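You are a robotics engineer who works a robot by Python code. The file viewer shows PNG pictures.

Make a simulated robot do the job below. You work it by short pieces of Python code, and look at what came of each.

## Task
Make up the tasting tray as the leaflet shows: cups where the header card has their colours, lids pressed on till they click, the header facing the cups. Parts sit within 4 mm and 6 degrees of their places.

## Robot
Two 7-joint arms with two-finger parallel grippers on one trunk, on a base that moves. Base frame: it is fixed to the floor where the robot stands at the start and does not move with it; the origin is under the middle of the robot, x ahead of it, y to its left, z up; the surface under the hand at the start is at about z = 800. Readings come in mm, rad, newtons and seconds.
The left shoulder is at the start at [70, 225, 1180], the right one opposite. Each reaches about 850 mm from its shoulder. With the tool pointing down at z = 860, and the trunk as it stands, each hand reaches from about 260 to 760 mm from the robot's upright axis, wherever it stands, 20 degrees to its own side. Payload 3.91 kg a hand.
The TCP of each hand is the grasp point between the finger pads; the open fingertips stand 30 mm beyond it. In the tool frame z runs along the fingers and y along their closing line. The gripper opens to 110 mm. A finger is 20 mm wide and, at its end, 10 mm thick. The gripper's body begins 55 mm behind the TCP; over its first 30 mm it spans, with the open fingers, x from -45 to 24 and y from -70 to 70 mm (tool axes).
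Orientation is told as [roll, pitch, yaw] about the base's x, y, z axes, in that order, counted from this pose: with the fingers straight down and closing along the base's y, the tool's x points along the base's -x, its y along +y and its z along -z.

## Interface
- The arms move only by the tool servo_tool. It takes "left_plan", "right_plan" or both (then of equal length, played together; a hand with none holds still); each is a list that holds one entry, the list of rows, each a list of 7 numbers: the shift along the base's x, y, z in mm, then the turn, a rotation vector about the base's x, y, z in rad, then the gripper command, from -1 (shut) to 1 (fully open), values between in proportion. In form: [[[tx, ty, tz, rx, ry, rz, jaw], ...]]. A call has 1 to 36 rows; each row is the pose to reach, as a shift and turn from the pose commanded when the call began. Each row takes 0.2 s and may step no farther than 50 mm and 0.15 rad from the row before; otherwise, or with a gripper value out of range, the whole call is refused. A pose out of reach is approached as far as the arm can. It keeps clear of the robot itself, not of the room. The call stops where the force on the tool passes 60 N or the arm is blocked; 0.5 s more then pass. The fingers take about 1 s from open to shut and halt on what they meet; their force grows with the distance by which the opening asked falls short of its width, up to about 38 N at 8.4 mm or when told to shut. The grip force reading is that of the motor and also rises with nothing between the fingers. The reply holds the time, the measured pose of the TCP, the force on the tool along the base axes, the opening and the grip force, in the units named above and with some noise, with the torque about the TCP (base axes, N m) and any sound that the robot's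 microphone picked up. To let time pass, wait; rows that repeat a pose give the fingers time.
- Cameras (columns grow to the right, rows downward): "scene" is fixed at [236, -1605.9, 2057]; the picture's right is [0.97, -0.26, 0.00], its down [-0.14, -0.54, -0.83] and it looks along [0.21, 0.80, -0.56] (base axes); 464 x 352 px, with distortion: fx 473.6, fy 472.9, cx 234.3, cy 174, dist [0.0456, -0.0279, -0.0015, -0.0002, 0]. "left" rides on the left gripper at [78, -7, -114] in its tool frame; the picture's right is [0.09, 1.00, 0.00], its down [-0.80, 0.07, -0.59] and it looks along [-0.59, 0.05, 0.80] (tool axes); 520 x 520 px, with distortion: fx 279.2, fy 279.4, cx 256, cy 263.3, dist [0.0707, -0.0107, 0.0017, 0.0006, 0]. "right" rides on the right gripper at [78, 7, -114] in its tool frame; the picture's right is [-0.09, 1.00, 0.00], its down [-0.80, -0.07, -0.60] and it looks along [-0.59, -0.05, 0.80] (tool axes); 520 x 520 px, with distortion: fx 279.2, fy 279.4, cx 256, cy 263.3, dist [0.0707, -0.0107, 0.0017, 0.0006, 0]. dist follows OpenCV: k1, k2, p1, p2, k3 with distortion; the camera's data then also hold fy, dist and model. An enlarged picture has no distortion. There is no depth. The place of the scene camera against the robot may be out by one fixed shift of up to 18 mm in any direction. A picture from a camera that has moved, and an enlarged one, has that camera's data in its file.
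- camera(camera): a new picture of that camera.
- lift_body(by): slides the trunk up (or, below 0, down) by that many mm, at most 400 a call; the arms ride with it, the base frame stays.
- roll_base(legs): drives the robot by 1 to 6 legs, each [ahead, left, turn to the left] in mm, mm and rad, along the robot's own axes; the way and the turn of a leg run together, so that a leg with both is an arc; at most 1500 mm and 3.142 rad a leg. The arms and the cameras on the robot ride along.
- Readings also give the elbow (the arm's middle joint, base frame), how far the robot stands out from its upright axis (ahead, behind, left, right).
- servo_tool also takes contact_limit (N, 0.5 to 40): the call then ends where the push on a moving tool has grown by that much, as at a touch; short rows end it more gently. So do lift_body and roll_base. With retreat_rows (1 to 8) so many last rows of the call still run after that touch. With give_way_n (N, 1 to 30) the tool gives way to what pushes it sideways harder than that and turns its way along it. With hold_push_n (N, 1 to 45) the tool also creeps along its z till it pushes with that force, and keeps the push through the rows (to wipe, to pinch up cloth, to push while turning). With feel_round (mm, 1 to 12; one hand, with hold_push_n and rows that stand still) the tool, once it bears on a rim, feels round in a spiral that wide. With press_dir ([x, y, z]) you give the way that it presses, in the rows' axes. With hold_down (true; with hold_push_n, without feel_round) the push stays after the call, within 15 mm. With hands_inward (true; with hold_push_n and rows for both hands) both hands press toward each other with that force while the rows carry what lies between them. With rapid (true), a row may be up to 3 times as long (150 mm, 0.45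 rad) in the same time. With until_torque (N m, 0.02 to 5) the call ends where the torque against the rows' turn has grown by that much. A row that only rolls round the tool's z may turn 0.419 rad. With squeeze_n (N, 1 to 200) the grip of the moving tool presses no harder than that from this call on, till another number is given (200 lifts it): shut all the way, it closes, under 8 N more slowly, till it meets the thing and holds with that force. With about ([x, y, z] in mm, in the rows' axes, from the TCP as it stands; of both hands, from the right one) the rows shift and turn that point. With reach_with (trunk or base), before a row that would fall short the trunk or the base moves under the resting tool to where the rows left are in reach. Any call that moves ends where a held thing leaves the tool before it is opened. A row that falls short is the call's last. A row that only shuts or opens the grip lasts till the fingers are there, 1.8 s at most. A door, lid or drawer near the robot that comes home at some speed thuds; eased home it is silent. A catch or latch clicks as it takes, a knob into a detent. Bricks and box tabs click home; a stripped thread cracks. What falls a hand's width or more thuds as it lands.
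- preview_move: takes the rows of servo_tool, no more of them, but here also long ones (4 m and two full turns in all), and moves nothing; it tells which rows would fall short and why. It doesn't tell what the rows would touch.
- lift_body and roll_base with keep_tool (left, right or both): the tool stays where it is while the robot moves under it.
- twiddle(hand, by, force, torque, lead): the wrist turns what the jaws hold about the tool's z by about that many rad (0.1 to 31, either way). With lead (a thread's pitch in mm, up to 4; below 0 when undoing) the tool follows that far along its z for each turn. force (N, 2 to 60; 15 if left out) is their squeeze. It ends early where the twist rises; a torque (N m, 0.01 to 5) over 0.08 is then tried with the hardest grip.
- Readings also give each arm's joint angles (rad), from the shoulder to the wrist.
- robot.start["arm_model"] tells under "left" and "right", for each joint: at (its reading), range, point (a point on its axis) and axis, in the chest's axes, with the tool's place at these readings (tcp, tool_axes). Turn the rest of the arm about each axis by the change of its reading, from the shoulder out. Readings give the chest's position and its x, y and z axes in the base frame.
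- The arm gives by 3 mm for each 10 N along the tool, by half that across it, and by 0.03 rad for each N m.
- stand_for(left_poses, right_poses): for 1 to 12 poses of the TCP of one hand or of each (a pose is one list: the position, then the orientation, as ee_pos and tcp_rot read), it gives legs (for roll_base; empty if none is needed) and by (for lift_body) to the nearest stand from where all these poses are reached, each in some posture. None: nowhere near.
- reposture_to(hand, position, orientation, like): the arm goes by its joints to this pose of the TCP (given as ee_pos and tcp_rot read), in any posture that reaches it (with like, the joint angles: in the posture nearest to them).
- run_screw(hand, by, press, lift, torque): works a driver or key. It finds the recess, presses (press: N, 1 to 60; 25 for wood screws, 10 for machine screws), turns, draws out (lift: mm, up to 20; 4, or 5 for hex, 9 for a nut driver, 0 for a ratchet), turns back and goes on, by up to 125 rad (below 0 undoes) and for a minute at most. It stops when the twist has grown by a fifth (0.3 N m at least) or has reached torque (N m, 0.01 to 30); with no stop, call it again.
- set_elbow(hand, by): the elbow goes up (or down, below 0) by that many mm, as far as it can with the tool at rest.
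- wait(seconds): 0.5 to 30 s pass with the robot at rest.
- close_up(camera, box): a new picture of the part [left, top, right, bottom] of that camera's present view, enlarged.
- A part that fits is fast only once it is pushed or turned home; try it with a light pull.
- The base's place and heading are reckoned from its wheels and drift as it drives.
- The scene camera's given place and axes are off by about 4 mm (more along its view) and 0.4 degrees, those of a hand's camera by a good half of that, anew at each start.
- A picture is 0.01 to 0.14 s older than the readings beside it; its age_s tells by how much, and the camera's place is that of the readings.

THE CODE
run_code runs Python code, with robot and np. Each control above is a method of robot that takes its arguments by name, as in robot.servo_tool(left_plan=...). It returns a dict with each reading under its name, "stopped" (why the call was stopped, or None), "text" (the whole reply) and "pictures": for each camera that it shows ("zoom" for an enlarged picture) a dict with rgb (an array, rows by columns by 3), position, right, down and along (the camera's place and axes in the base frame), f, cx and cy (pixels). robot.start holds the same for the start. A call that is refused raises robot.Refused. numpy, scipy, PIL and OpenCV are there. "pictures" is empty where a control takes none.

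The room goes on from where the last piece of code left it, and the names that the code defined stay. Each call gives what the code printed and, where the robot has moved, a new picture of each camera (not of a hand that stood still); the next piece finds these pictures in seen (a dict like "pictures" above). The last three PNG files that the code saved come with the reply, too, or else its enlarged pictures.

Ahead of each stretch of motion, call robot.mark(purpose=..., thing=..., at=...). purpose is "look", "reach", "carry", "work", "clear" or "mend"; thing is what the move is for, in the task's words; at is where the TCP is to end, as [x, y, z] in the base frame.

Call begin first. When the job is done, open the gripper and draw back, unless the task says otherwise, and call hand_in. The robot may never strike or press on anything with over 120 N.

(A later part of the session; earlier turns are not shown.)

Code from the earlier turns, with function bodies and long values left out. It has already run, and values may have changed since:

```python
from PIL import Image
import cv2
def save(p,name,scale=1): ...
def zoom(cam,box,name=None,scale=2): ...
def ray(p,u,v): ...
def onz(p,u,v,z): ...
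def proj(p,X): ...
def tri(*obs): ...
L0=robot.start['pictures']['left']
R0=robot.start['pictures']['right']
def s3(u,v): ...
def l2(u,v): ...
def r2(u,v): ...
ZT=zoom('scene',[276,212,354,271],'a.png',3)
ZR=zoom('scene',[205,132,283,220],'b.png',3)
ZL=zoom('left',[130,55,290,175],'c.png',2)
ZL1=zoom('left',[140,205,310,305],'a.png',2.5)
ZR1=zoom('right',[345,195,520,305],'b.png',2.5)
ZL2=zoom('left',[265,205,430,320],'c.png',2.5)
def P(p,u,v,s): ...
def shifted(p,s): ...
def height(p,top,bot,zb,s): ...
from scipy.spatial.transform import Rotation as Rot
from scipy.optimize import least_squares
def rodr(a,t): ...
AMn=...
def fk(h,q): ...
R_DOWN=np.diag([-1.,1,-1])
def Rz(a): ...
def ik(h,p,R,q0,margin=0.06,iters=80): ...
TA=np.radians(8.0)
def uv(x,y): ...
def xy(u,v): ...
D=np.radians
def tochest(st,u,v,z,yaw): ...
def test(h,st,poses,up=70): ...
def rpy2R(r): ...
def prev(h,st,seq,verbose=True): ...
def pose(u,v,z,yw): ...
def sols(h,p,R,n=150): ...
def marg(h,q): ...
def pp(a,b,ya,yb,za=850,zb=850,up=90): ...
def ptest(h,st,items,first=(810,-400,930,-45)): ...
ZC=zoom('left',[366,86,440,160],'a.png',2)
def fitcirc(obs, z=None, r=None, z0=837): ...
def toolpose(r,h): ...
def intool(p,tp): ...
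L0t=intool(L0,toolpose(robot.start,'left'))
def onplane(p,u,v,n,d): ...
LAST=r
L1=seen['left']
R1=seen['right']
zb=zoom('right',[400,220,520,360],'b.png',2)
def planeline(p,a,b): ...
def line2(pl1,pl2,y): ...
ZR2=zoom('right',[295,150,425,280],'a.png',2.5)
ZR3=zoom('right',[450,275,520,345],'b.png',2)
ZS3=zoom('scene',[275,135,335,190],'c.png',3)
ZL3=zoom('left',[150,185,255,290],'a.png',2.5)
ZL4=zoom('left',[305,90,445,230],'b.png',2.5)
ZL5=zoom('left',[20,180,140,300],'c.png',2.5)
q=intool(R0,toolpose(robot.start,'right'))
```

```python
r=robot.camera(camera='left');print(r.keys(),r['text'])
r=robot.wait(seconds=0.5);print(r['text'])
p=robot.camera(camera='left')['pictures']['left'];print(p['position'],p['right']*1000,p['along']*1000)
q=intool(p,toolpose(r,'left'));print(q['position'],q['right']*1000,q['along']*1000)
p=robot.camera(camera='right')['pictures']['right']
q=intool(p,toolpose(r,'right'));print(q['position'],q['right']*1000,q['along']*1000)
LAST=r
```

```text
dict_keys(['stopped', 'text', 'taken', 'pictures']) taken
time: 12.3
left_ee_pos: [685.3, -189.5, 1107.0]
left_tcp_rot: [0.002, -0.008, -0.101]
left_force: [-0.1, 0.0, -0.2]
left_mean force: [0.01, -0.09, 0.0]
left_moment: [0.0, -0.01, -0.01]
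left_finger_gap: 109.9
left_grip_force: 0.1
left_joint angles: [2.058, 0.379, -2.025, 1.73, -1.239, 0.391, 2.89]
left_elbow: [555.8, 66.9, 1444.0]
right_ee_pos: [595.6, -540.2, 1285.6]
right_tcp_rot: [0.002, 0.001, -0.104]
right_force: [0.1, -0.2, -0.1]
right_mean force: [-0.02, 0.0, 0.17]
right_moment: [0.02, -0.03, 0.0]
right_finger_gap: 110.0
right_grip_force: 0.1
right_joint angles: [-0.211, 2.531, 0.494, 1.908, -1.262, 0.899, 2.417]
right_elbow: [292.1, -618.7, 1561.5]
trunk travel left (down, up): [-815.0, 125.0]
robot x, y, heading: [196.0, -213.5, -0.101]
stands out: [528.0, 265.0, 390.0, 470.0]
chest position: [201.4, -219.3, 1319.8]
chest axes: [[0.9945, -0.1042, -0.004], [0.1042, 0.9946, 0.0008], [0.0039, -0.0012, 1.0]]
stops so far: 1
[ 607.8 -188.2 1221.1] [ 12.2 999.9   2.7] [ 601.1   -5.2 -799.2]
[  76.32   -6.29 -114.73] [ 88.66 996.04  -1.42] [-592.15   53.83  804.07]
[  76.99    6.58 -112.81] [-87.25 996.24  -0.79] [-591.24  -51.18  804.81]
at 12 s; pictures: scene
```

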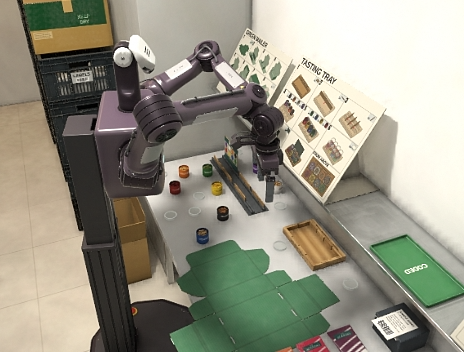

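```python
def camR(p):
    R=np.array([p['right'],p['down'],p['along']],float).T
    U,_,Vt=np.linalg.svd(R);return U@Vt
def withpose(p,t,R):
    q=dict(p);q['position']=t;q['right'],q['down'],q['along']=R.T;return q
def corr(p,d,drift=None):
    R=camR(p);t=np.array(p['position'],float)+R@d[:3];R=R@Rot.from_rotvec(d[3:6]).as_matrix()
    if drift is not None:
        c=np.array([196,-213.5,0]);Q=Rz(drift[2]);t=Q@(t-c)+c+[drift[0],drift[1],0];R=Q@R
    return withpose(p,t,R)
TN=['A','B','t1','t2','w','p','Ab','H','Hf','w2','hb']
T0=np.array([52.7,107,6,5,4.3,54.3,74.5,27,23,4.5,81])
def traypts(g):
    A,B,t1,t2,w,p,Ab,H,Hf,w2,hb=g;F=-A-t1-t2;O=B+t1+t2;h=w/2;hs=A+t1+t2
    return dict(FLt=(F,O,0),FRt=(F,-O,0),BLt=(Ab,O,0),BRt=(Ab,-O,0),FLb=(F,O,-H),FRb=(F,-O,-H),BRb=(Ab,-O,-H),iFL=(-A,B,0),iFR=(-A,-B,0),iBL=(A,B,0),iBR=(A,-B,0),
      l1=(-h,B,0),l2=(-h,B+t1,0),l3=(h,B,0),l4=(h,B+t1,0),r1=(-h,-B,0),r3=(h,-B,0),
      f1a=(-A-t1,p-h,0),f1b=(-A-t1,p+h,0),f1c=(-A,p-h,0),f1d=(-A,p+h,0),f3a=(-A-t1,-p-h,0),f3b=(-A-t1,-p+h,0),f3c=(-A,-p-h,0),f3d=(-A,-p+h,0),
      b1a=(A,p-h,0),b1b=(A,p+h,0),b1c=(A+t1,p-h,0),b1d=(A+t1,p+h,0),b2a=(A,-h,0),b2b=(A,h,0),b1f=(A,p-h,-Hf),hL1=(hs,hb,0),hL2=(hs+w2,hb,0),hR1=(hs,-hb,0),hR2=(hs+w2,-hb,0))
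OBS=[(ZL3,2.5,'L',1,dict(FLt=(901,202),FLb=(918,117),BLt=(1116,1088),iFL=(841,294),iBL=(1017,976),l1=(932,643),l2=(972,638),l3=(942,671),l4=(980,667),f1a=(387,313),f1b=(421,308),f1c=(399,352),f1d=(433,348),b1a=(636,1027),b1b=(664,1024),b1c=(646,1058),b1d=(673,1055),b2a=(273,1071),b2b=(301,1067),hL1=(852,1058),hL2=(857,1078),b1f=(654,947))),
(ZL5,2.5,'L',1,dict(FRt=(563,462),FRb=(652,378),iFR=(667,515),f3a=(980,429),f3b=(1006,425),f3c=(997,464),f3d=(1024,460))),
(ZR2,2.5,'R',1,dict(FLt=(1222,284),FLb=(1167,243),FRt=(104,641),FRb=(87,580),BRt=(235,1109),iFL=(1171,347),iFR=(157,657),iBR=(253,1028),l1=(1177,561),l3=(1178,575),l2=(1205,553),r1=(205,847),r3=(209,859),hR1=(371,1034),hR2=(374,1044))),
(ZT,3,'S',0,dict(FLt=(128,272),BLt=(666,123),BRt=(1251,789),FRt=(667,972),iFL=(189,290),iBL=(603,175),FLb=(120,365),BRb=(1238,878))),
(ZL1,2.5,'L',0,dict(aR=(330,680),cR=(83,882),cL=(582,861),bR=(678,857),aL=(866,656),lR=(1046,647),bL=(1182,836))),
(ZL2,2.5,'L',0,dict(lL=(1203,537),lR=(96,588),bL=(240,785))),
(ZL4,2.5,'L',1,dict(aR=(811,374),cR=(276,849),cL=(1103,722),bR=(1267,700),rk=(146,254))),
(ZR1,2.5,'R',0,dict(aL=(997,668),lR=(1180,638),bL=(1263,798),rk=(67,675))),
(ZR,3,'S',0,dict(aR=(714,785),cR=(938,862),cL=(800,684),bR=(773,647),aL=(589,615),lR=(549,559),bL=(650,487),lL=(339,275),rk=(751,1008))),
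(ZR3,2,'R',1,dict(q1=(978,403),q2=(865,625),q3=(870,835))),(ZS3,3,'S',0,dict(q1=(446,492),q2=(516,475),q3=(572,433)))]
FN=['aR','aL','bR','bL','cR','cL','lR','lL','rk','q1','q2','q3']
F0=np.array([[692,-21,832],[676,94,832],[737,56,832],[721,171,832],[756,-85,832],[739,31,832],[671,134,832],[640,355,832],[681,-110,794],[775,-310,1185],[780,-319,1194],[789,-324,1204]],float)
def unpack(x): return dict(S=x[:6],L=x[6:12],R=x[12:18],dr=x[18:21],tp=x[21:25],g=x[25:36],F=x[36:].reshape(-1,3))
def ba_res(x,show=False):
    k=unpack(x);pts={n:Rz(k['tp'][3])@np.array(v)+k['tp'][:3] for n,v in traypts(k['g']).items()};pts.update(zip(FN,k['F']));out=[]
    for p,s,c,st,o in OBS:
        q=corr(p,k[c],k['dr'] if st else None)
        e=(proj(q,[pts[n] for n in o])+.5)*s-.5-np.array(list(o.values()))
        if show: print(c,st,{n:tuple(v.round(1)) for n,v in zip(o,e) if np.abs(v).max()>2.5},'rms',e.std().round(2))
        out+=list(e.ravel()/1.5)
    out+=list(k['S'][:3]/11)+list(k['S'][3:]/0.006)
    for c in 'LR': out+=list(k[c][:3]/1.6)+list(k[c][3:]/0.003)
    out+=list(k['dr']/[4,4,0.006])+list((k['g']-T0)/5)
    out+=list((k['F'][:8,2]-k['F'][:8,2].mean())/0.3)
    return np.array(out)
x0=np.r_[np.zeros(21),866.6,-346.7,822,D(7.8),T0,F0.ravel()]
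sol=least_squares(ba_res,x0,x_scale='jac',loss='soft_l1',f_scale=2);K=unpack(sol.x);ba_res(sol.x,True)
np.set_printoptions(precision=4)
for c in('S','L','R','dr','tp'): print(c,K[c])
np.set_printoptions(precision=2)
print(dict(zip(TN,K['g'].round(2))))
for n,v in zip(FN,K['F']): print(n,v,uv(*v[:2]))
cov=np.linalg.inv(sol.jac.T@sol.jac);sd=unpack(np.sqrt(np.diag(cov)));print(sd['tp'],sd['F'][-1],sd['dr'])
zbc=corr(zb,K['R'],K['dr']);ztc=corr(ZT,K['S']);zr3=corr(ZR3,K['R'],K['dr'])
e_top=(planeline(zbc,P(zbc,680,456,2),P(zbc,1040,373,2)),planeline(ztc,P(ztc,960,0,3),P(ztc,1392,455,3)))
e_bot=(planeline(zbc,P(zbc,640,410,2),P(zbc,1040,315,2)),planeline(ztc,P(ztc,908,0,3),P(ztc,1392,518,3)))
for nm,e in (('top',e_top),('bot',e_bot)):
    for y in (-500,-350,-200): X=line2(*e,y);print(nm,X,uv(*X[:2]))
```

```text
L 1 {'iFL': (np.float64(-2.4), np.float64(-4.2)), 'l3': (np.float64(-4.0), np.float64(0.0)), 'hL1': (np.float64(-1.1), np.float64(-2.7))} rms 1.45
L 1 {'iFR': (np.float64(-2.7), np.float64(-1.6))} rms 1.19
R 1 {'FRt': (np.float64(-1.9), np.float64(-9.1)), 'l3': (np.float64(-0.7), np.float64(3.7))} rms 2.11
S 0 {'iBL': (np.float64(2.7), np.float64(-2.8)), 'FLb': (np.float64(-1.0), np.float64(-3.1)), 'BRb': (np.float64(-3.9), np.float64(1.5))} rms 1.89
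L 0 {} rms 0.7
L 0 {} rms 0.51
L 1 {} rms 0.53
R 0 {} rms 1.12
S 0 {'aR': (np.float64(1.2), np.float64(2.8)), 'bR': (np.float64(0.7), np.float64(2.7))} rms 1.21
R 1 {} rms 0.46
S 0 {'q1': (np.float64(-0.6), np.float64(5.0)), 'q3': (np.float64(0.3), np.float64(-3.1))} rms 2.43
S [-12.7381  -3.7771   0.2245   0.0015  -0.0015  -0.0098]
L [-2.2402  0.8193 -0.2522  0.     -0.0001 -0.0028]
R [ 1.982  -0.8694  0.0704 -0.0078  0.0003  0.0015]
dr [ 0.7106 -1.9468  0.0002]
tp [ 865.4902 -350.9316  831.6676    0.1455]
{'A': np.float64(53.57), 'B': np.float64(107.49), 't1': np.float64(5.71), 't2': np.float64(4.27), 'w': np.float64(4.22), 'p': np.float64(53.93), 'Ab': np.float64(75.56), 'H': np.float64(25.89), 'Hf': np.float64(18.84), 'w2': np.float64(4.08), 'hb': np.float64(80.94)}
aR [691.36 -25.11 839.3 ] [ 681.14 -121.09]
aL [674.92  90.87 839.1 ] [681.    -3.94]
bR [735.51  52.2  839.22] [735.61 -50.67]
bL [719.13 167.89 839.16] [735.5   66.17]
cR [755.92 -86.53 839.14] [ 736.52 -190.89]
cL [738.6   29.84 839.04] [735.56 -73.24]
lR [669.56 129.34 839.09] [681.04  34.9 ]
lL [637.09 351.31 839.06] [679.78 259.22]
rk [ 681.73 -109.25  806.18] [ 659.89 -203.07]
q1 [ 769.78 -312.14 1189.19] [ 718.85 -416.23]
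q2 [ 778.01 -323.65 1199.74] [ 725.39 -428.78]
q3 [ 786.11 -327.78 1210.31] [ 732.84 -434.  ]
[2.34 1.94 1.79 0.  ] [2.9  2.4  1.95] [0.88 1.28 0.  ]
top [ 791.78 -500.   1153.71] [ 714.49 -605.33]
top [ 765.14 -350.   1158.54] [ 708.98 -453.08]
top [ 738.49 -200.   1163.37] [ 703.47 -300.83]
bot [ 792.27 -500.   1142.9 ] [ 714.97 -605.4 ]
bot [ 768.89 -350.   1144.42] [ 712.7 -453.6]
bot [ 745.52 -200.   1145.94] [ 710.43 -301.81]
at 12 s; pictures: none, as the robot has not moved
```

```python
def armpts(r,h):
    x,R,pts,axs=fk(h,r[h+'_joint angles']);C=np.array(r['chest axes']).T;c=np.array(r['chest position'])
    return C@x+c,C@R,pts@C.T+c,axs@C.T
def draw(p,polys,scale=3,col=(255,0,0),im=None):
    if im is None: im=np.array(Image.fromarray(p['rgb']).resize((int(p['rgb'].shape[1]*scale),int(p['rgb'].shape[0]*scale)),Image.LANCZOS))
    for pl in polys:
        q=(proj(p,pl)+.5)*scale-.5
        cv2.polylines(im,[np.round(q*16).astype(np.int32)],False,col,1,cv2.LINE_AA,4)
    return im
def circ(c,n,r,N=48):
    n=np.array(n,float);a=np.cross(n,[0.3,0.5,0.8]);a/=np.linalg.norm(a);b=np.cross(n,a);t=np.linspace(0,2*np.pi,N)
    return np.array(c)+r*(np.outer(np.cos(t),a)+np.outer(np.sin(t),b))
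x,R,pts,axs=armpts(LAST,'right');print(x,LAST['right_ee_pos'])
pts=pts+(np.array(LAST['right_ee_pos'])-x)
zw=corr(zoom('scene',[195,70,305,170]),K['S'])
polys=[pts[3:],circ(pts[5]-axs[5]*35,axs[5],30),circ(pts[5]+axs[5]*35,axs[5],30),circ(pts[5],axs[5],30),circ(pts[4],axs[4],28),circ(pts[4]+axs[4]*30,axs[4],28),circ(pts[6],axs[6],30)]
save(draw(zw,polys),'a.png');save(zw,'b.png',3)
for h in('left',):
  for q in ([0.5,-0.1,0,1.2,0,-1.75,-0.5],[0.3,0.1,0.2,1.5,0,-1.57,-1]):
    x,R,pts,axs=fk(h,q);print(x,R[:,2]);print(pts)
```

```text
[ 589.82 -538.29 1287.22] [595.6, -540.2, 1285.6]
[ 577.24  164.67 -412.05] [-0.05 -0.09 -1.  ]
[[  65.5   155.9     0.3 ]
 [  65.55  225.9     0.23]
 [ 108.73  216.92  -78.21]
 [ 227.18  195.79 -251.57]
 [ 511.97  183.63 -232.99]
 [ 586.24  180.91 -222.96]
 [ 583.66  176.23 -277.7 ]]
[ 563.49  351.13 -394.05] [ 0.23  0.09 -0.97]
[[  65.5   155.9     0.3 ]
 [  65.55  225.9     0.22]
 [  92.27  234.88  -85.24]
 [ 173.43  259.64 -278.45]
 [ 448.17  319.58 -228.23]
 [ 519.27  334.9  -209.98]
 [ 532.09  339.64 -263.25]]
at 12 s; pictures: a.png, b.png
```

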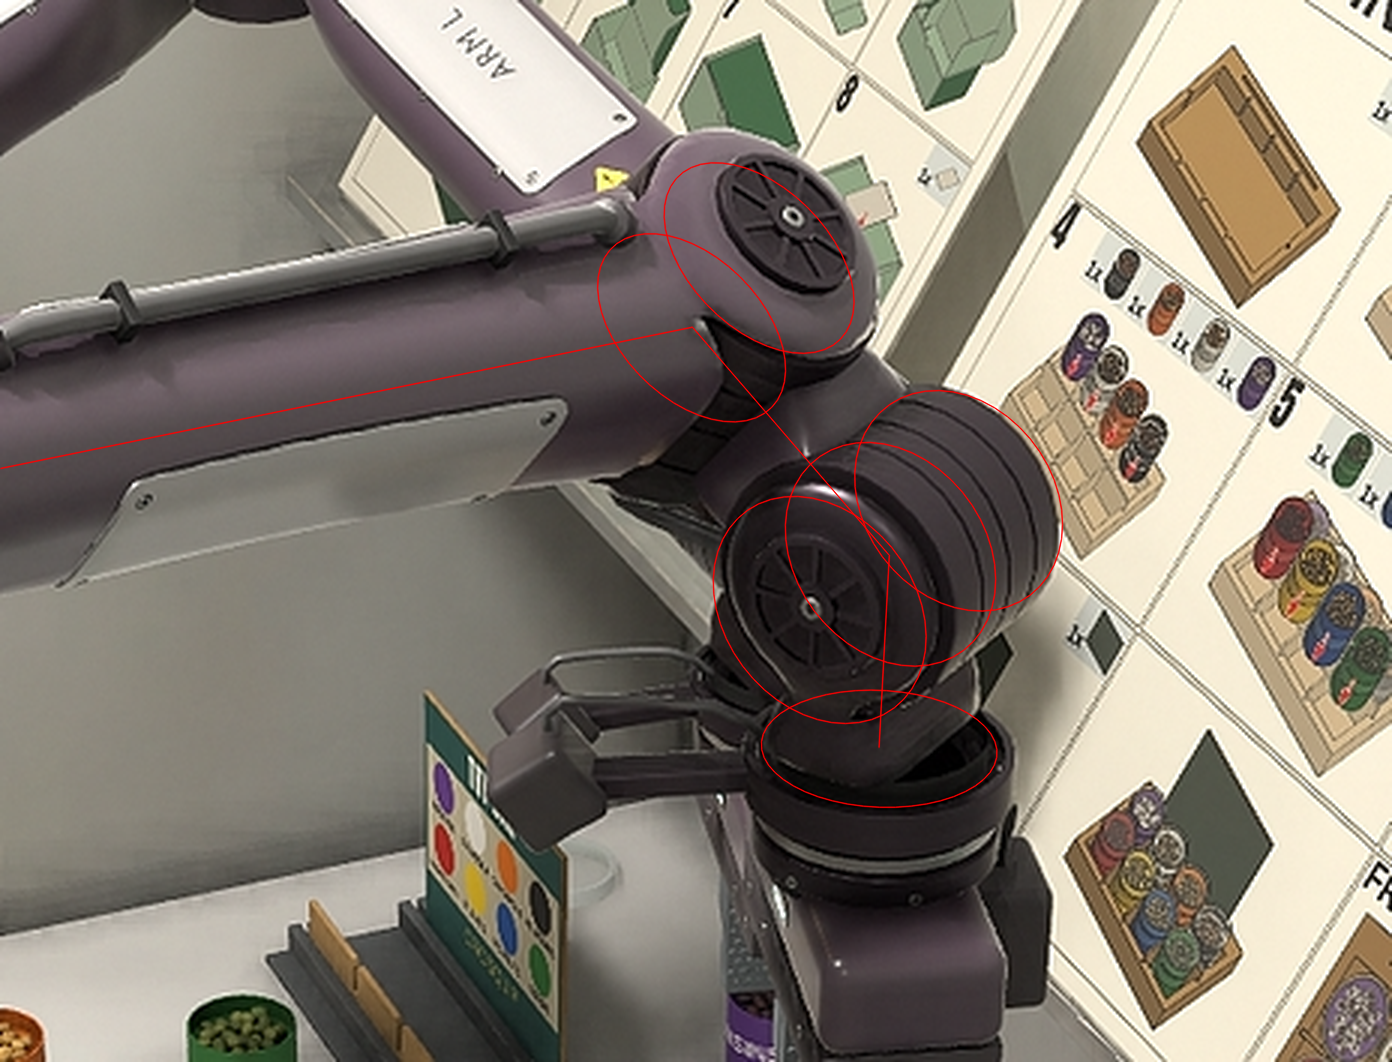

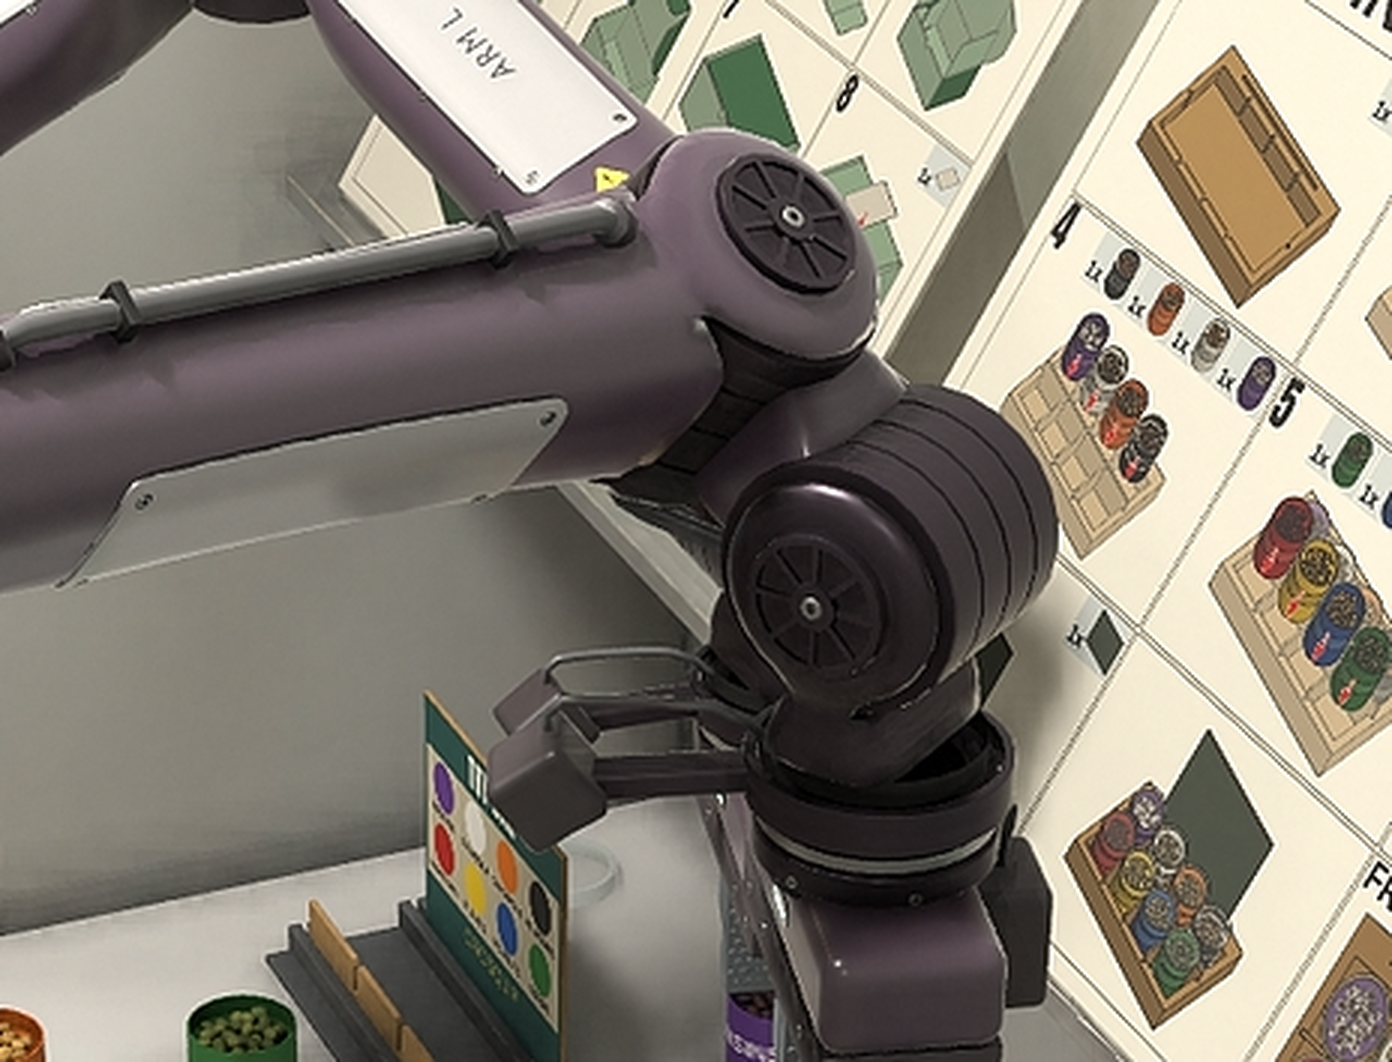

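```python
def ikn(h,p,R,q0,qref,margin=0.04,iters=60,w=None):
    m=AMn[h];q=np.array(q0,float);lo=m['rng'][:,0]+margin;hi=m['rng'][:,1]-margin
    lo=lo.copy();lo[3]=0.3
    w=np.array([0,1,0.3,0,1,0,0]) if w is None else w
    for it in range(iters):
        x,Rx,pts,axs=fk(h,q)
        e=np.r_[p-x,200*Rot.from_matrix(R@Rx.T).as_rotvec()]
        J=np.r_[np.cross(axs,x-pts).T,200*axs.T]
        free=np.ones(7,bool)
        for _ in range(3):
            Jf=J*free;Ji=Jf.T@np.linalg.inv(Jf@Jf.T+30*np.eye(6))
            dq=Ji@e+(np.diag(free*1.)-np.linalg.pinv(Jf)@Jf)@(0.5*w*(qref-q))*(it<iters-15)
            bad=((q<=lo+1e-9)&(dq<0))|((q>=hi-1e-9)&(dq>0))
            if not (bad&free).any(): break
            free&=~bad
        s=np.abs(dq).max()
        if s<2e-4: break
        if s>0.3: dq*=0.3/s
        q=np.clip(q+dq,lo,hi)
    x,Rx,pts,axs=fk(h,q)
    return q,np.linalg.norm(np.r_[p-x,200*Rot.from_matrix(R@Rx.T).as_rotvec()])<1
def cyltop(c,a,r,hl): return c[2]+abs(a[2])*hl+r*np.sqrt(max(0,1-a[2]**2))
def tops(pts,axs):
    return max(cyltop(pts[5],axs[5],32,34),cyltop(pts[4],axs[4],24,45),cyltop(pts[4],axs[4],32,32))
QD=np.array([0.4,0.1,0,1.4,0,-1.8,-0.8])
for sz in (1230,1270,1310):
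  for z in (907,):
    print('shoulder z',sz,'tcp',z,' (top of wrist-1100 / J6*-100)')
    for x in range(700,150,-50):
        s=''
        for y in range(625,-200,-100):
            q,ok=ikn('left',np.array([x,y,z-sz]),Rz(D(-45))@R_DOWN,QD,QD)
            _,_,pts,axs=fk('left',q)
            s+= (' %3d/%3d'%(tops(pts,axs)+sz-1100,-100*q[5]) if ok and q[5]<-1 else '    .   ')
        print('%4d'%x,s)
    print('    ',''.join('%8d'%y for y in range(625,-200,-100)))
```

```text
shoulder z 1230 tcp 907  (top of wrist-1100 / J6*-100)
 700     .       .       .     45/153  40/160  45/153    .       .       .   
 650     .       .     35/168  30/177  29/179  30/177  35/168    .       .   
 600     .     34/170  29/183  29/189  29/191  29/189  29/183    .       .   
 550   38/163  29/183  29/193    .       .       .     29/192  29/183    .   
 500   30/178  29/192    .       .       .       .       .     29/192    .   
 450   29/187    .       .       .       .       .       .       .       .   
 400   29/193    .       .       .       .       .       .       .       .   
 350     .       .       .       .       .       .       .       .       .   
 300     .       .       .       .       .       .       .       .       .   
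 250     .       .       .       .       .       .       .       .       .   
 200     .       .       .       .       .       .       .       .       .   
          625     525     425     325     225     125      25     -75    -175
shoulder z 1270 tcp 907  (top of wrist-1100 / J6*-100)
 700     .       .       .       .     53/145    .       .       .       .   
 650     .       .     41/157  36/167  35/169  36/167  41/157    .       .   
 600     .     40/160  32/173  29/179  29/181  29/179  33/173  52/146    .   
 550   47/151  32/174  29/183  29/187  29/189  29/187  29/183  32/173    .   
 500   36/168  29/182  29/190  29/193  29/194  29/193  29/189  29/182    .   
 450   30/177  29/188  29/194  28/196    .     28/196  29/194  29/188    .   
 400   29/183  29/193    .       .       .       .       .     29/193    .   
 350   29/188  29/196    .       .     28/196    .       .     29/196  29/188
 300   29/191    .       .     29/195  29/192  29/195    .       .     29/191
 250   29/194    .     29/196  29/189  29/190  29/189  29/196    .     29/193
 200   29/195    .     29/193    .       .       .     29/193    .     29/195
          625     525     425     325     225     125      25     -75    -175
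shoulder z 1310 tcp 907  (top of wrist-1100 / J6*-100)
 700     .       .       .       .       .       .       .       .       .   
 650     .       .     54/143  42/156  40/159  42/156  55/143    .       .   
 600     .     51/147  38/163  35/169  34/171  35/169  38/163    .       .   
 550     .     38/163  33/173  30/177  29/178  30/177  33/173  38/163    .   
 500   41/157  33/172  29/179  29/183  29/183  29/182  29/179  33/172    .   
 450   36/167  30/178  29/184  29/186  29/186  29/186  29/183  30/178    .   
 400   32/173  29/182  29/186  29/187  29/187  29/187  29/186  29/182    .   
 350   30/178  29/185  29/187  29/186  29/184  29/186  29/187  29/185  30/178
 300   29/181  29/186  29/186  29/182  29/179  29/182  29/186  29/186  29/181
 250   29/183  29/187  29/184  31/176  34/171  31/176  29/184  29/187  29/183
 200   29/184  29/187  29/181  36/167  38/164  36/167  29/181  29/187  29/184
          625     525     425     325     225     125      25     -75    -175
at 12 s; pictures: none, as the robot has not moved
```

```python
from scipy.spatial.transform import Slerp
PHI=np.arccos(0.80403)
def mount(h):
    s=1 if h=='left' else -1;a=D(5)
    r=np.array([s*np.sin(a),np.cos(a),0]);al=np.array([-np.sin(PHI)*np.cos(a),s*np.sin(PHI)*np.sin(a),np.cos(PHI)])
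    return np.array([77.6,-6.8*s,-114.]),np.array([r,np.cross(al,r),al]).T
MT={h:mount(h) for h in('left','right')}
def tool_of(p,h):
    c,Rm=MT[h];R=camR(p)@Rm.T;return np.array(p['position'],float)-R@c,R
def snap(h): return robot.camera(camera=h)['pictures'][h]
def now(h): return tool_of(snap(h),h)
def Ry(a): return rodr(np.array([0,1.,0]),a)
def ori(yaw,pitch=0):   # degrees; yaw counted from the table's axes; pitch>0: fingers point away from the camera's side
    return Rz(TA+D(yaw))@Ry(-D(pitch))@R_DOWN
def W(u,v,z): return np.r_[xy(u,v),z]
def U(p): return np.r_[uv(p[0],p[1]),p[2]]
JAW={'left':1.,'right':1.}
def gapcmd(g): return float(np.clip(g/55-1,-1,1))
def makepath(start,wps,vmax=45,acc=16,v0=10,v1=8,blend=25,wmax=0.135):
    # start=(p,R,jaw); wps=[(p,R,jaw)]; returns poses for rows
    K_=[start]+list(wps);ps=np.array([k[0] for k in K_],float);rs=Rot.from_matrix([k[1] for k in K_]);js=np.array([k[2] for k in K_],float)
    L=np.array([max(np.linalg.norm(ps[i+1]-ps[i]),(rs[i+1]*rs[i].inv()).magnitude()*vmax/wmax,1e-3) for i in range(len(K_)-1)])
    S=np.r_[0,np.cumsum(L)];sl=Slerp(S,rs);T=S[-1]
    ss=[];s=0;v=v0-acc
    while s<T-1e-6:
        v=min(v+acc,vmax,max(v1,np.sqrt(v1**2+acc**2/4+2*acc*max(T-s-v1,0))-acc/2));s+=v;ss.append(s)
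    ss=np.array(ss)*T/ss[-1]
    def pos(s): return np.array([np.interp(s,S,ps[:,i]) for i in range(3)]).T
    out=[]
    for s in ss:
        b=min(blend,s,T-s);w=np.clip(s+np.linspace(-b,b,9),0,T)
        out.append((pos(w).mean(0),sl(w).mean().as_matrix(),float(np.interp(s,S,js))))
    return out
def torows(start,path): return [[*map(float,p-start[0]),*map(float,Rot.from_matrix(R@start[1].T).as_rotvec()),j] for p,R,j in path]
def plan(h,wps,**kw):
    p,R=now(h);st=(p,R,JAW[h]);ww=[];last=st
    for w in wps:
        w=tuple(w)+(None,)*(3-len(w));last=(last[0] if w[0] is None else np.array(w[0],float),last[1] if w[1] is None else w[1],last[2] if w[2] is None else w[2]);ww.append(last)
    path=makepath(st,ww,**kw);return torows(st,path),path
def cyltop(c,a,r,hl): return c[2]+abs(a[2])*hl+r*np.sqrt(max(0,1-a[2]**2))
SHELF_U,SHELF_Z=708.,1144.
def shelfclear(pts,axs):
    def dist(c,r):
        du=SHELF_U-U(c)[0];dz=SHELF_Z-c[2]
        return (np.hypot(max(du,0),max(dz,0)) if max(du,dz)>0 else max(du,dz))-r
    d=[dist(pts[3]+(pts[4]-pts[3])*t,38) for t in np.linspace(0,0.9,10)]
    for c,a,r,hl in ((pts[5],axs[5],32,34),(pts[4],axs[4],24,45),(pts[4],axs[4],32,32)):
        d+= [dist(q,0) for s in(-1,1) for q in circ(c+s*hl*a,a,r,13)]
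    return min(d)
def status(r,h):
    p,R=now(h);x,Rx,pts,axs=armpts(r,h);pts=pts+(p-x)
    e=Rot.from_matrix(Rz(-TA)@R@R_DOWN.T).as_euler('xyz',degrees=True)
    print(f"{h} t={r['time']} uvz={U(p)} rpy={e} F={r[h+'_force']} M={r[h+'_moment']} gap={r[h+'_finger_gap']} grip={r[h+'_grip_force']}\n   q={r[h+'_joint angles']} elbow={U(pts[3]).round()} chestz={r['chest position'][2]} shelf={shelfclear(pts,axs):.0f} stopped={r['stopped']}")
    extra=[l for l in r['text'].split('\n') if not any(l.startswith(k) for k in('time','left_','right_','trunk travel','robot x','stands out','chest ','stops so far'))]
    if extra: print('   !!',extra)
    if h+'_mean force' in r: print('   mean force',r[h+'_mean force'])
LOG=[]
def run(h,rows,quiet=False,**kw):
    global LAST
    r=robot.servo_tool(**{h+'_plan':[rows]},**kw);LAST=r;JAW[h]=rows[-1][6]
    LOG.append((h,toolpose(r,h),now(h),r[h+'_joint angles']))
    if not quiet: status(r,h)
    return r
def pv(h,rows): 
    t=robot.preview_move(**{h+'_plan':[rows]})['text'];print(len(rows),'rows:',t);return 'every row' in t
print(U(now('left')[0]))
rows,path=plan('left',[(W(615,-260,1085),ori(-12,12)),(W(620,-150,1020),ori(-3,55))])
pv('left',rows);print(np.array(rows))
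```

```text
[ 653.65 -282.57 1107.74]
11 rows: left hand would fall short: row 3, 4, 5, 6, 7, 8, 9, 10, 11 (row 3: joint 5, 7 at its end (1 is at the shoulder); short by 8.0 mm and 0.035 rad; another posture of the arm reaches the last pose; with reach_with the robot looks for a place from which the rows are in reach)
[[ -5.96   2.44  -3.27  -0.    -0.03   0.     1.  ]
 [-21.47   8.8  -11.79  -0.01  -0.1    0.02   1.  ]
 [-39.79  21.18 -24.59  -0.02  -0.23   0.03   1.  ]
 [-43.54  39.46 -36.07  -0.02  -0.36   0.06   1.  ]
 [-45.33  58.35 -47.27  -0.02  -0.48   0.08   1.  ]
 [-47.11  77.24 -58.48  -0.01  -0.61   0.11   1.  ]
 [-48.9   96.14 -69.68  -0.01  -0.74   0.13   1.  ]
 [-50.34 111.37 -78.71  -0.01  -0.85   0.15   1.  ]
 [-51.14 119.88 -83.75  -0.01  -0.91   0.16   1.  ]
 [-51.46 123.23 -85.75  -0.01  -0.93   0.17   1.  ]
 [-51.78 126.59 -87.74  -0.01  -0.95   0.17   1.  ]]
at 12 s; pictures: scene
```

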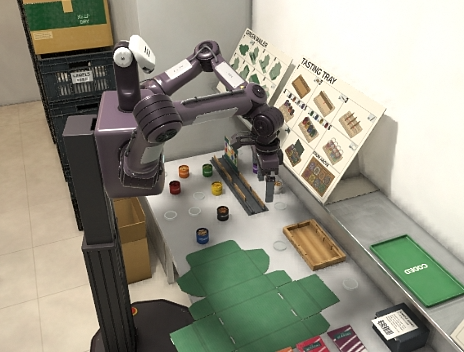

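```python
def chestframe(r):
    return np.array(r['chest position']),np.array(r['chest axes']).T
def simpath(h,path,q0,ch,follow=None):
    c,C=ch;q=np.array(q0,float);out=[]
    for p,R,j in path:
        if follow is None: q,ok=ik(h,C.T@(p-c),C.T@R,q,margin=0.02)
        else: q,ok=ikn(h,C.T@(p-c),C.T@R,q,follow)
        x,Rx,pts,axs=fk(h,q);pts=pts@C.T+c;axs=axs@C.T
        out.append((q.copy(),ok,pts,axs))
    return out
for yaw,pit,tg in ((-40,55,(610,-330,1020)),(-30,55,(630,-300,1020)),(-25,55,(640,-290,1010))):
    rows,path=plan('left',[(W(625,-285,1085),ori(-20,12)),(W(*tg),ori(yaw,pit))])
    pv('left',rows)
    o=simpath('left',path,LAST['left_joint angles'],chestframe(LAST));print(o[-1][0],o[-1][1],U(o[-1][2][3]))
    c,C=chestframe(LAST);p,R,_=path[-1]
    for q in sorted(sols('left',C.T@(p-c),C.T@R,80),key=lambda q:q[2]):
        x,_,pts,axs=fk('left',q);print('  ',q,'elbow',pts[3].round(0),'marg %.2f j%d'%(marg('left',q).min(),marg('left',q).argmin()+1))
```

```text
11 rows: every row is in reach
[ 1.9   0.41 -2.49  2.21 -0.09 -0.97  2.3 ] True [ 575.61   -2.16 1394.88]
   [ 1.8   0.52 -2.4   2.21 -0.07 -0.98  2.14] elbow [329. 364.  47.] marg 0.16 j3
   [ 0.72  0.85 -1.4   2.21  0.03 -0.98  1.15] elbow [ 210.  437. -158.] marg 0.30 j4
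   [ 0.22  0.68 -0.94  2.21  0.07 -0.98  0.71] elbow [ 132.  403. -234.] marg 0.30 j4
   [-0.05  0.46 -0.69  2.21  0.1  -0.97  0.35] elbow [  69.  347. -275.] marg 0.30 j4
   [-0.25  0.16 -0.52  2.21  0.11 -0.95 -0.03] elbow [  10.  264. -293.] marg 0.30 j4
   [-0.43 -0.25 -0.38  2.21  0.11 -0.93 -0.5 ] elbow [ -38.  144. -270.] marg 0.15 j2
11 rows: every row is in reach
[ 1.88  0.44 -2.43  2.21 -0.36 -1.05  2.58] True [ 575.38    6.53 1390.55]
   [ 2.02  0.22 -2.55  2.21 -0.43 -1.01  2.9 ] elbow [338. 281. 116.] marg 0.02 j3
   [ 1.69  0.64 -2.27  2.21 -0.26 -1.08  2.23] elbow [315. 393.  19.] marg 0.30 j3
   [ 0.94  0.88 -1.62  2.21  0.12 -1.1   1.33] elbow [ 231.  445. -122.] marg 0.30 j4
   [ 0.58  0.84 -1.31  2.21  0.25 -1.08  0.98] elbow [ 188.  437. -175.] marg 0.30 j4
   [ 0.09  0.59 -0.86  2.21  0.41 -1.03  0.39] elbow [ 102.  380. -255.] marg 0.31 j4
   [-0.46 -0.38 -0.37  2.21  0.32 -0.86 -0.7 ] elbow [ -40.  107. -255.] marg 0.02 j2
11 rows: every row is in reach
[ 1.81  0.45 -2.37  2.17 -0.51 -1.1   2.7 ] True [ 578.96    8.23 1372.32]
   [ 1.8   0.47 -2.36  2.17 -0.5  -1.1   2.67] elbow [335. 349.  51.] marg 0.21 j3
   [ 1.44  0.76 -2.07  2.18 -0.16 -1.16  1.98] elbow [292. 420. -38.] marg 0.33 j4
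   [ 0.94  0.86 -1.68  2.18  0.24 -1.15  1.29] elbow [ 235.  441. -124.] marg 0.33 j4
   [ 0.28  0.69 -1.08  2.17  0.56 -1.07  0.52] elbow [ 142.  404. -230.] marg 0.35 j4
   [ 0.01  0.48 -0.83  2.16  0.61 -0.99  0.16] elbow [  83.  350. -273.] marg 0.35 j4
   [-0.38 -0.21 -0.43  2.17  0.47 -0.82 -0.55] elbow [ -25.  156. -278.] marg 0.20 j2
at 12 s; pictures: scene
```

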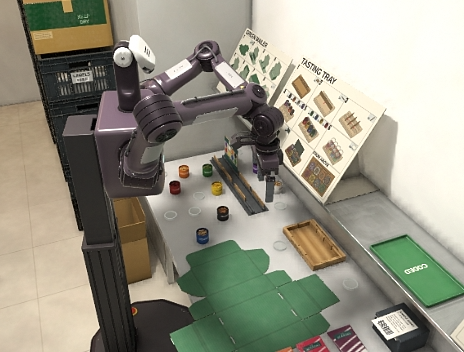

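```python
rows,path=plan('left',[(W(622,-285,1085),ori(-18,12)),(W(632,-288,1015),ori(-26,55))])
if pv('left',rows):
    robot.mark(purpose='look',thing='head room under the shelf over the tray',at=list(map(float,path[-1][0])))
    r=run('left',rows)
    LK1=snap('left');save(LK1,'a.png',2.5)
```

```text
11 rows: every row is in reach
left t=15.1 uvz=[ 630.55 -285.96 1016.67] rpy=[ -0.24 -54.96 -26.01] F=[0.0, 0.2, -0.3] M=[-0.01, 0.02, 0.04] gap=109.9 grip=0.1
   q=[1.73, 0.599, -2.299, 2.229, -0.386, -1.14, 2.433] elbow=[ 576.   48. 1347.] chestz=1319.7 shelf=94 stopped=None
   !! ["left joints allow a turn about the tool's z of: [6.283, -3.491]"]
at 15 s; pictures: scene, left, a.png
```

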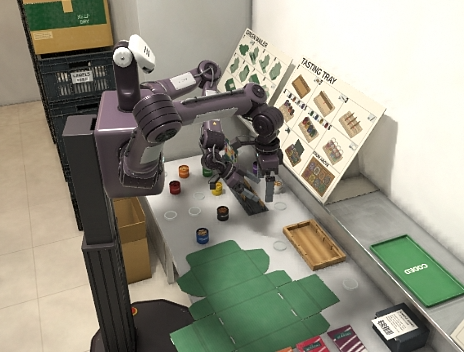

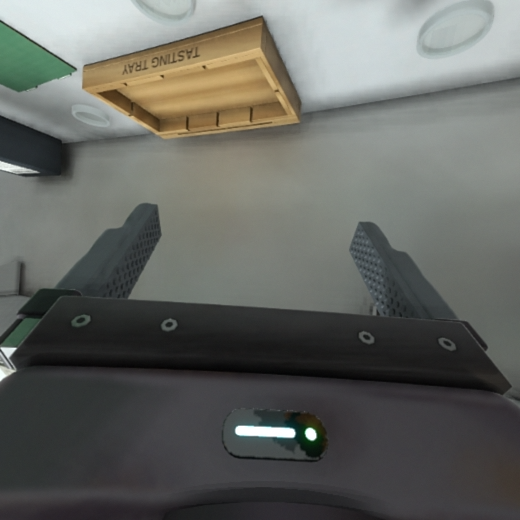

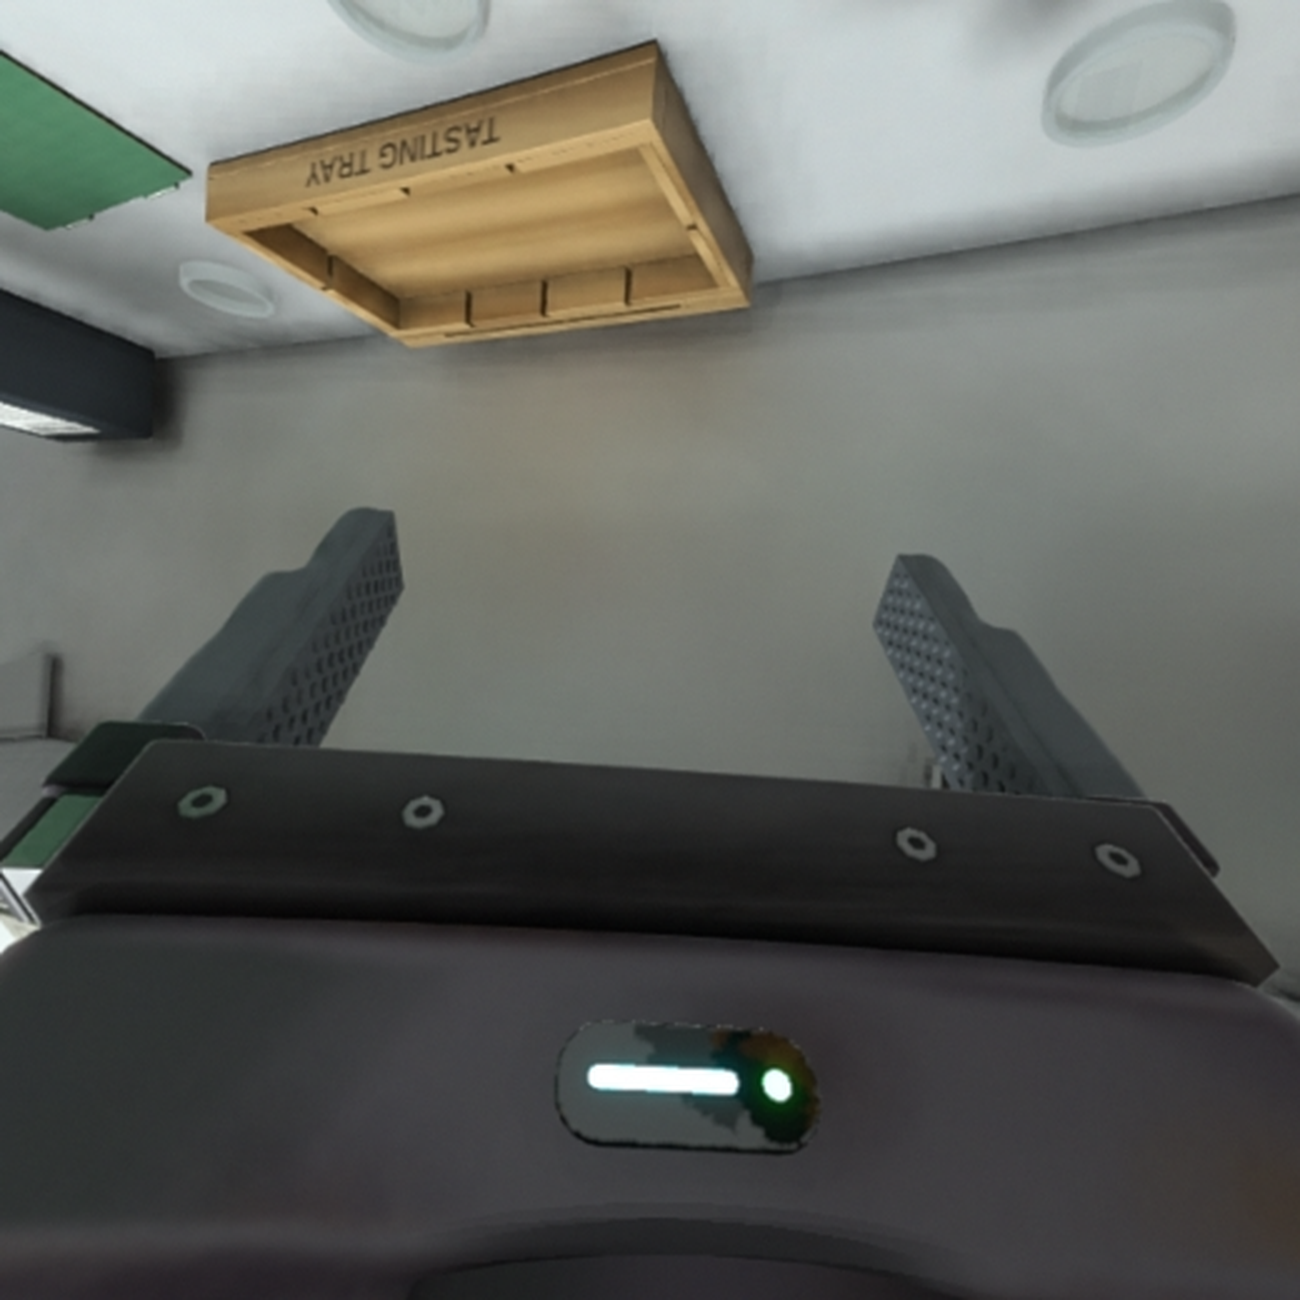

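```python
ZB1=zoom('left',[0,240,120,380],'a.png',2)
ZB2=zoom('left',[330,260,420,340],'b.png',2)
ZL6=zoom('left',[75,0,310,160],'c.png',2.6)
nU=np.array([np.cos(TA),np.sin(TA),0])
lk=corr(LK1,K['L'],K['dr'])
for n,(u,v) in dict(b1=(52,655),b1top=(50,738),b2=(937,765),edge1=(325,748),edge2=(640,765),edge3=(1290,990)).items(): print(n,U(onplane(*P(lk,u,v,2.5),nU,922)))
for (u,v) in ((160,358),(370,335),(760,282),(1300,195)): print(U(onz(*P(lk,u,v,2.5),805.8)))
```

```text
b1 [  922.   -1030.61  1074.68]
b1top [  922.   -1025.04  1154.23]
b2 [ 922.   -234.79 1073.6 ]
edge1 [ 922.   -681.35 1122.18]
edge2 [ 922.   -409.52 1098.92]
edge3 [ 922.    -88.61 1151.59]
[ 912.3  -884.19  805.8 ]
[ 910.91 -649.99  805.8 ]
[ 907.67 -351.84  805.8 ]
[ 907.81 -117.72  805.8 ]
at 15 s; pictures: a.png, b.png, c.png
```

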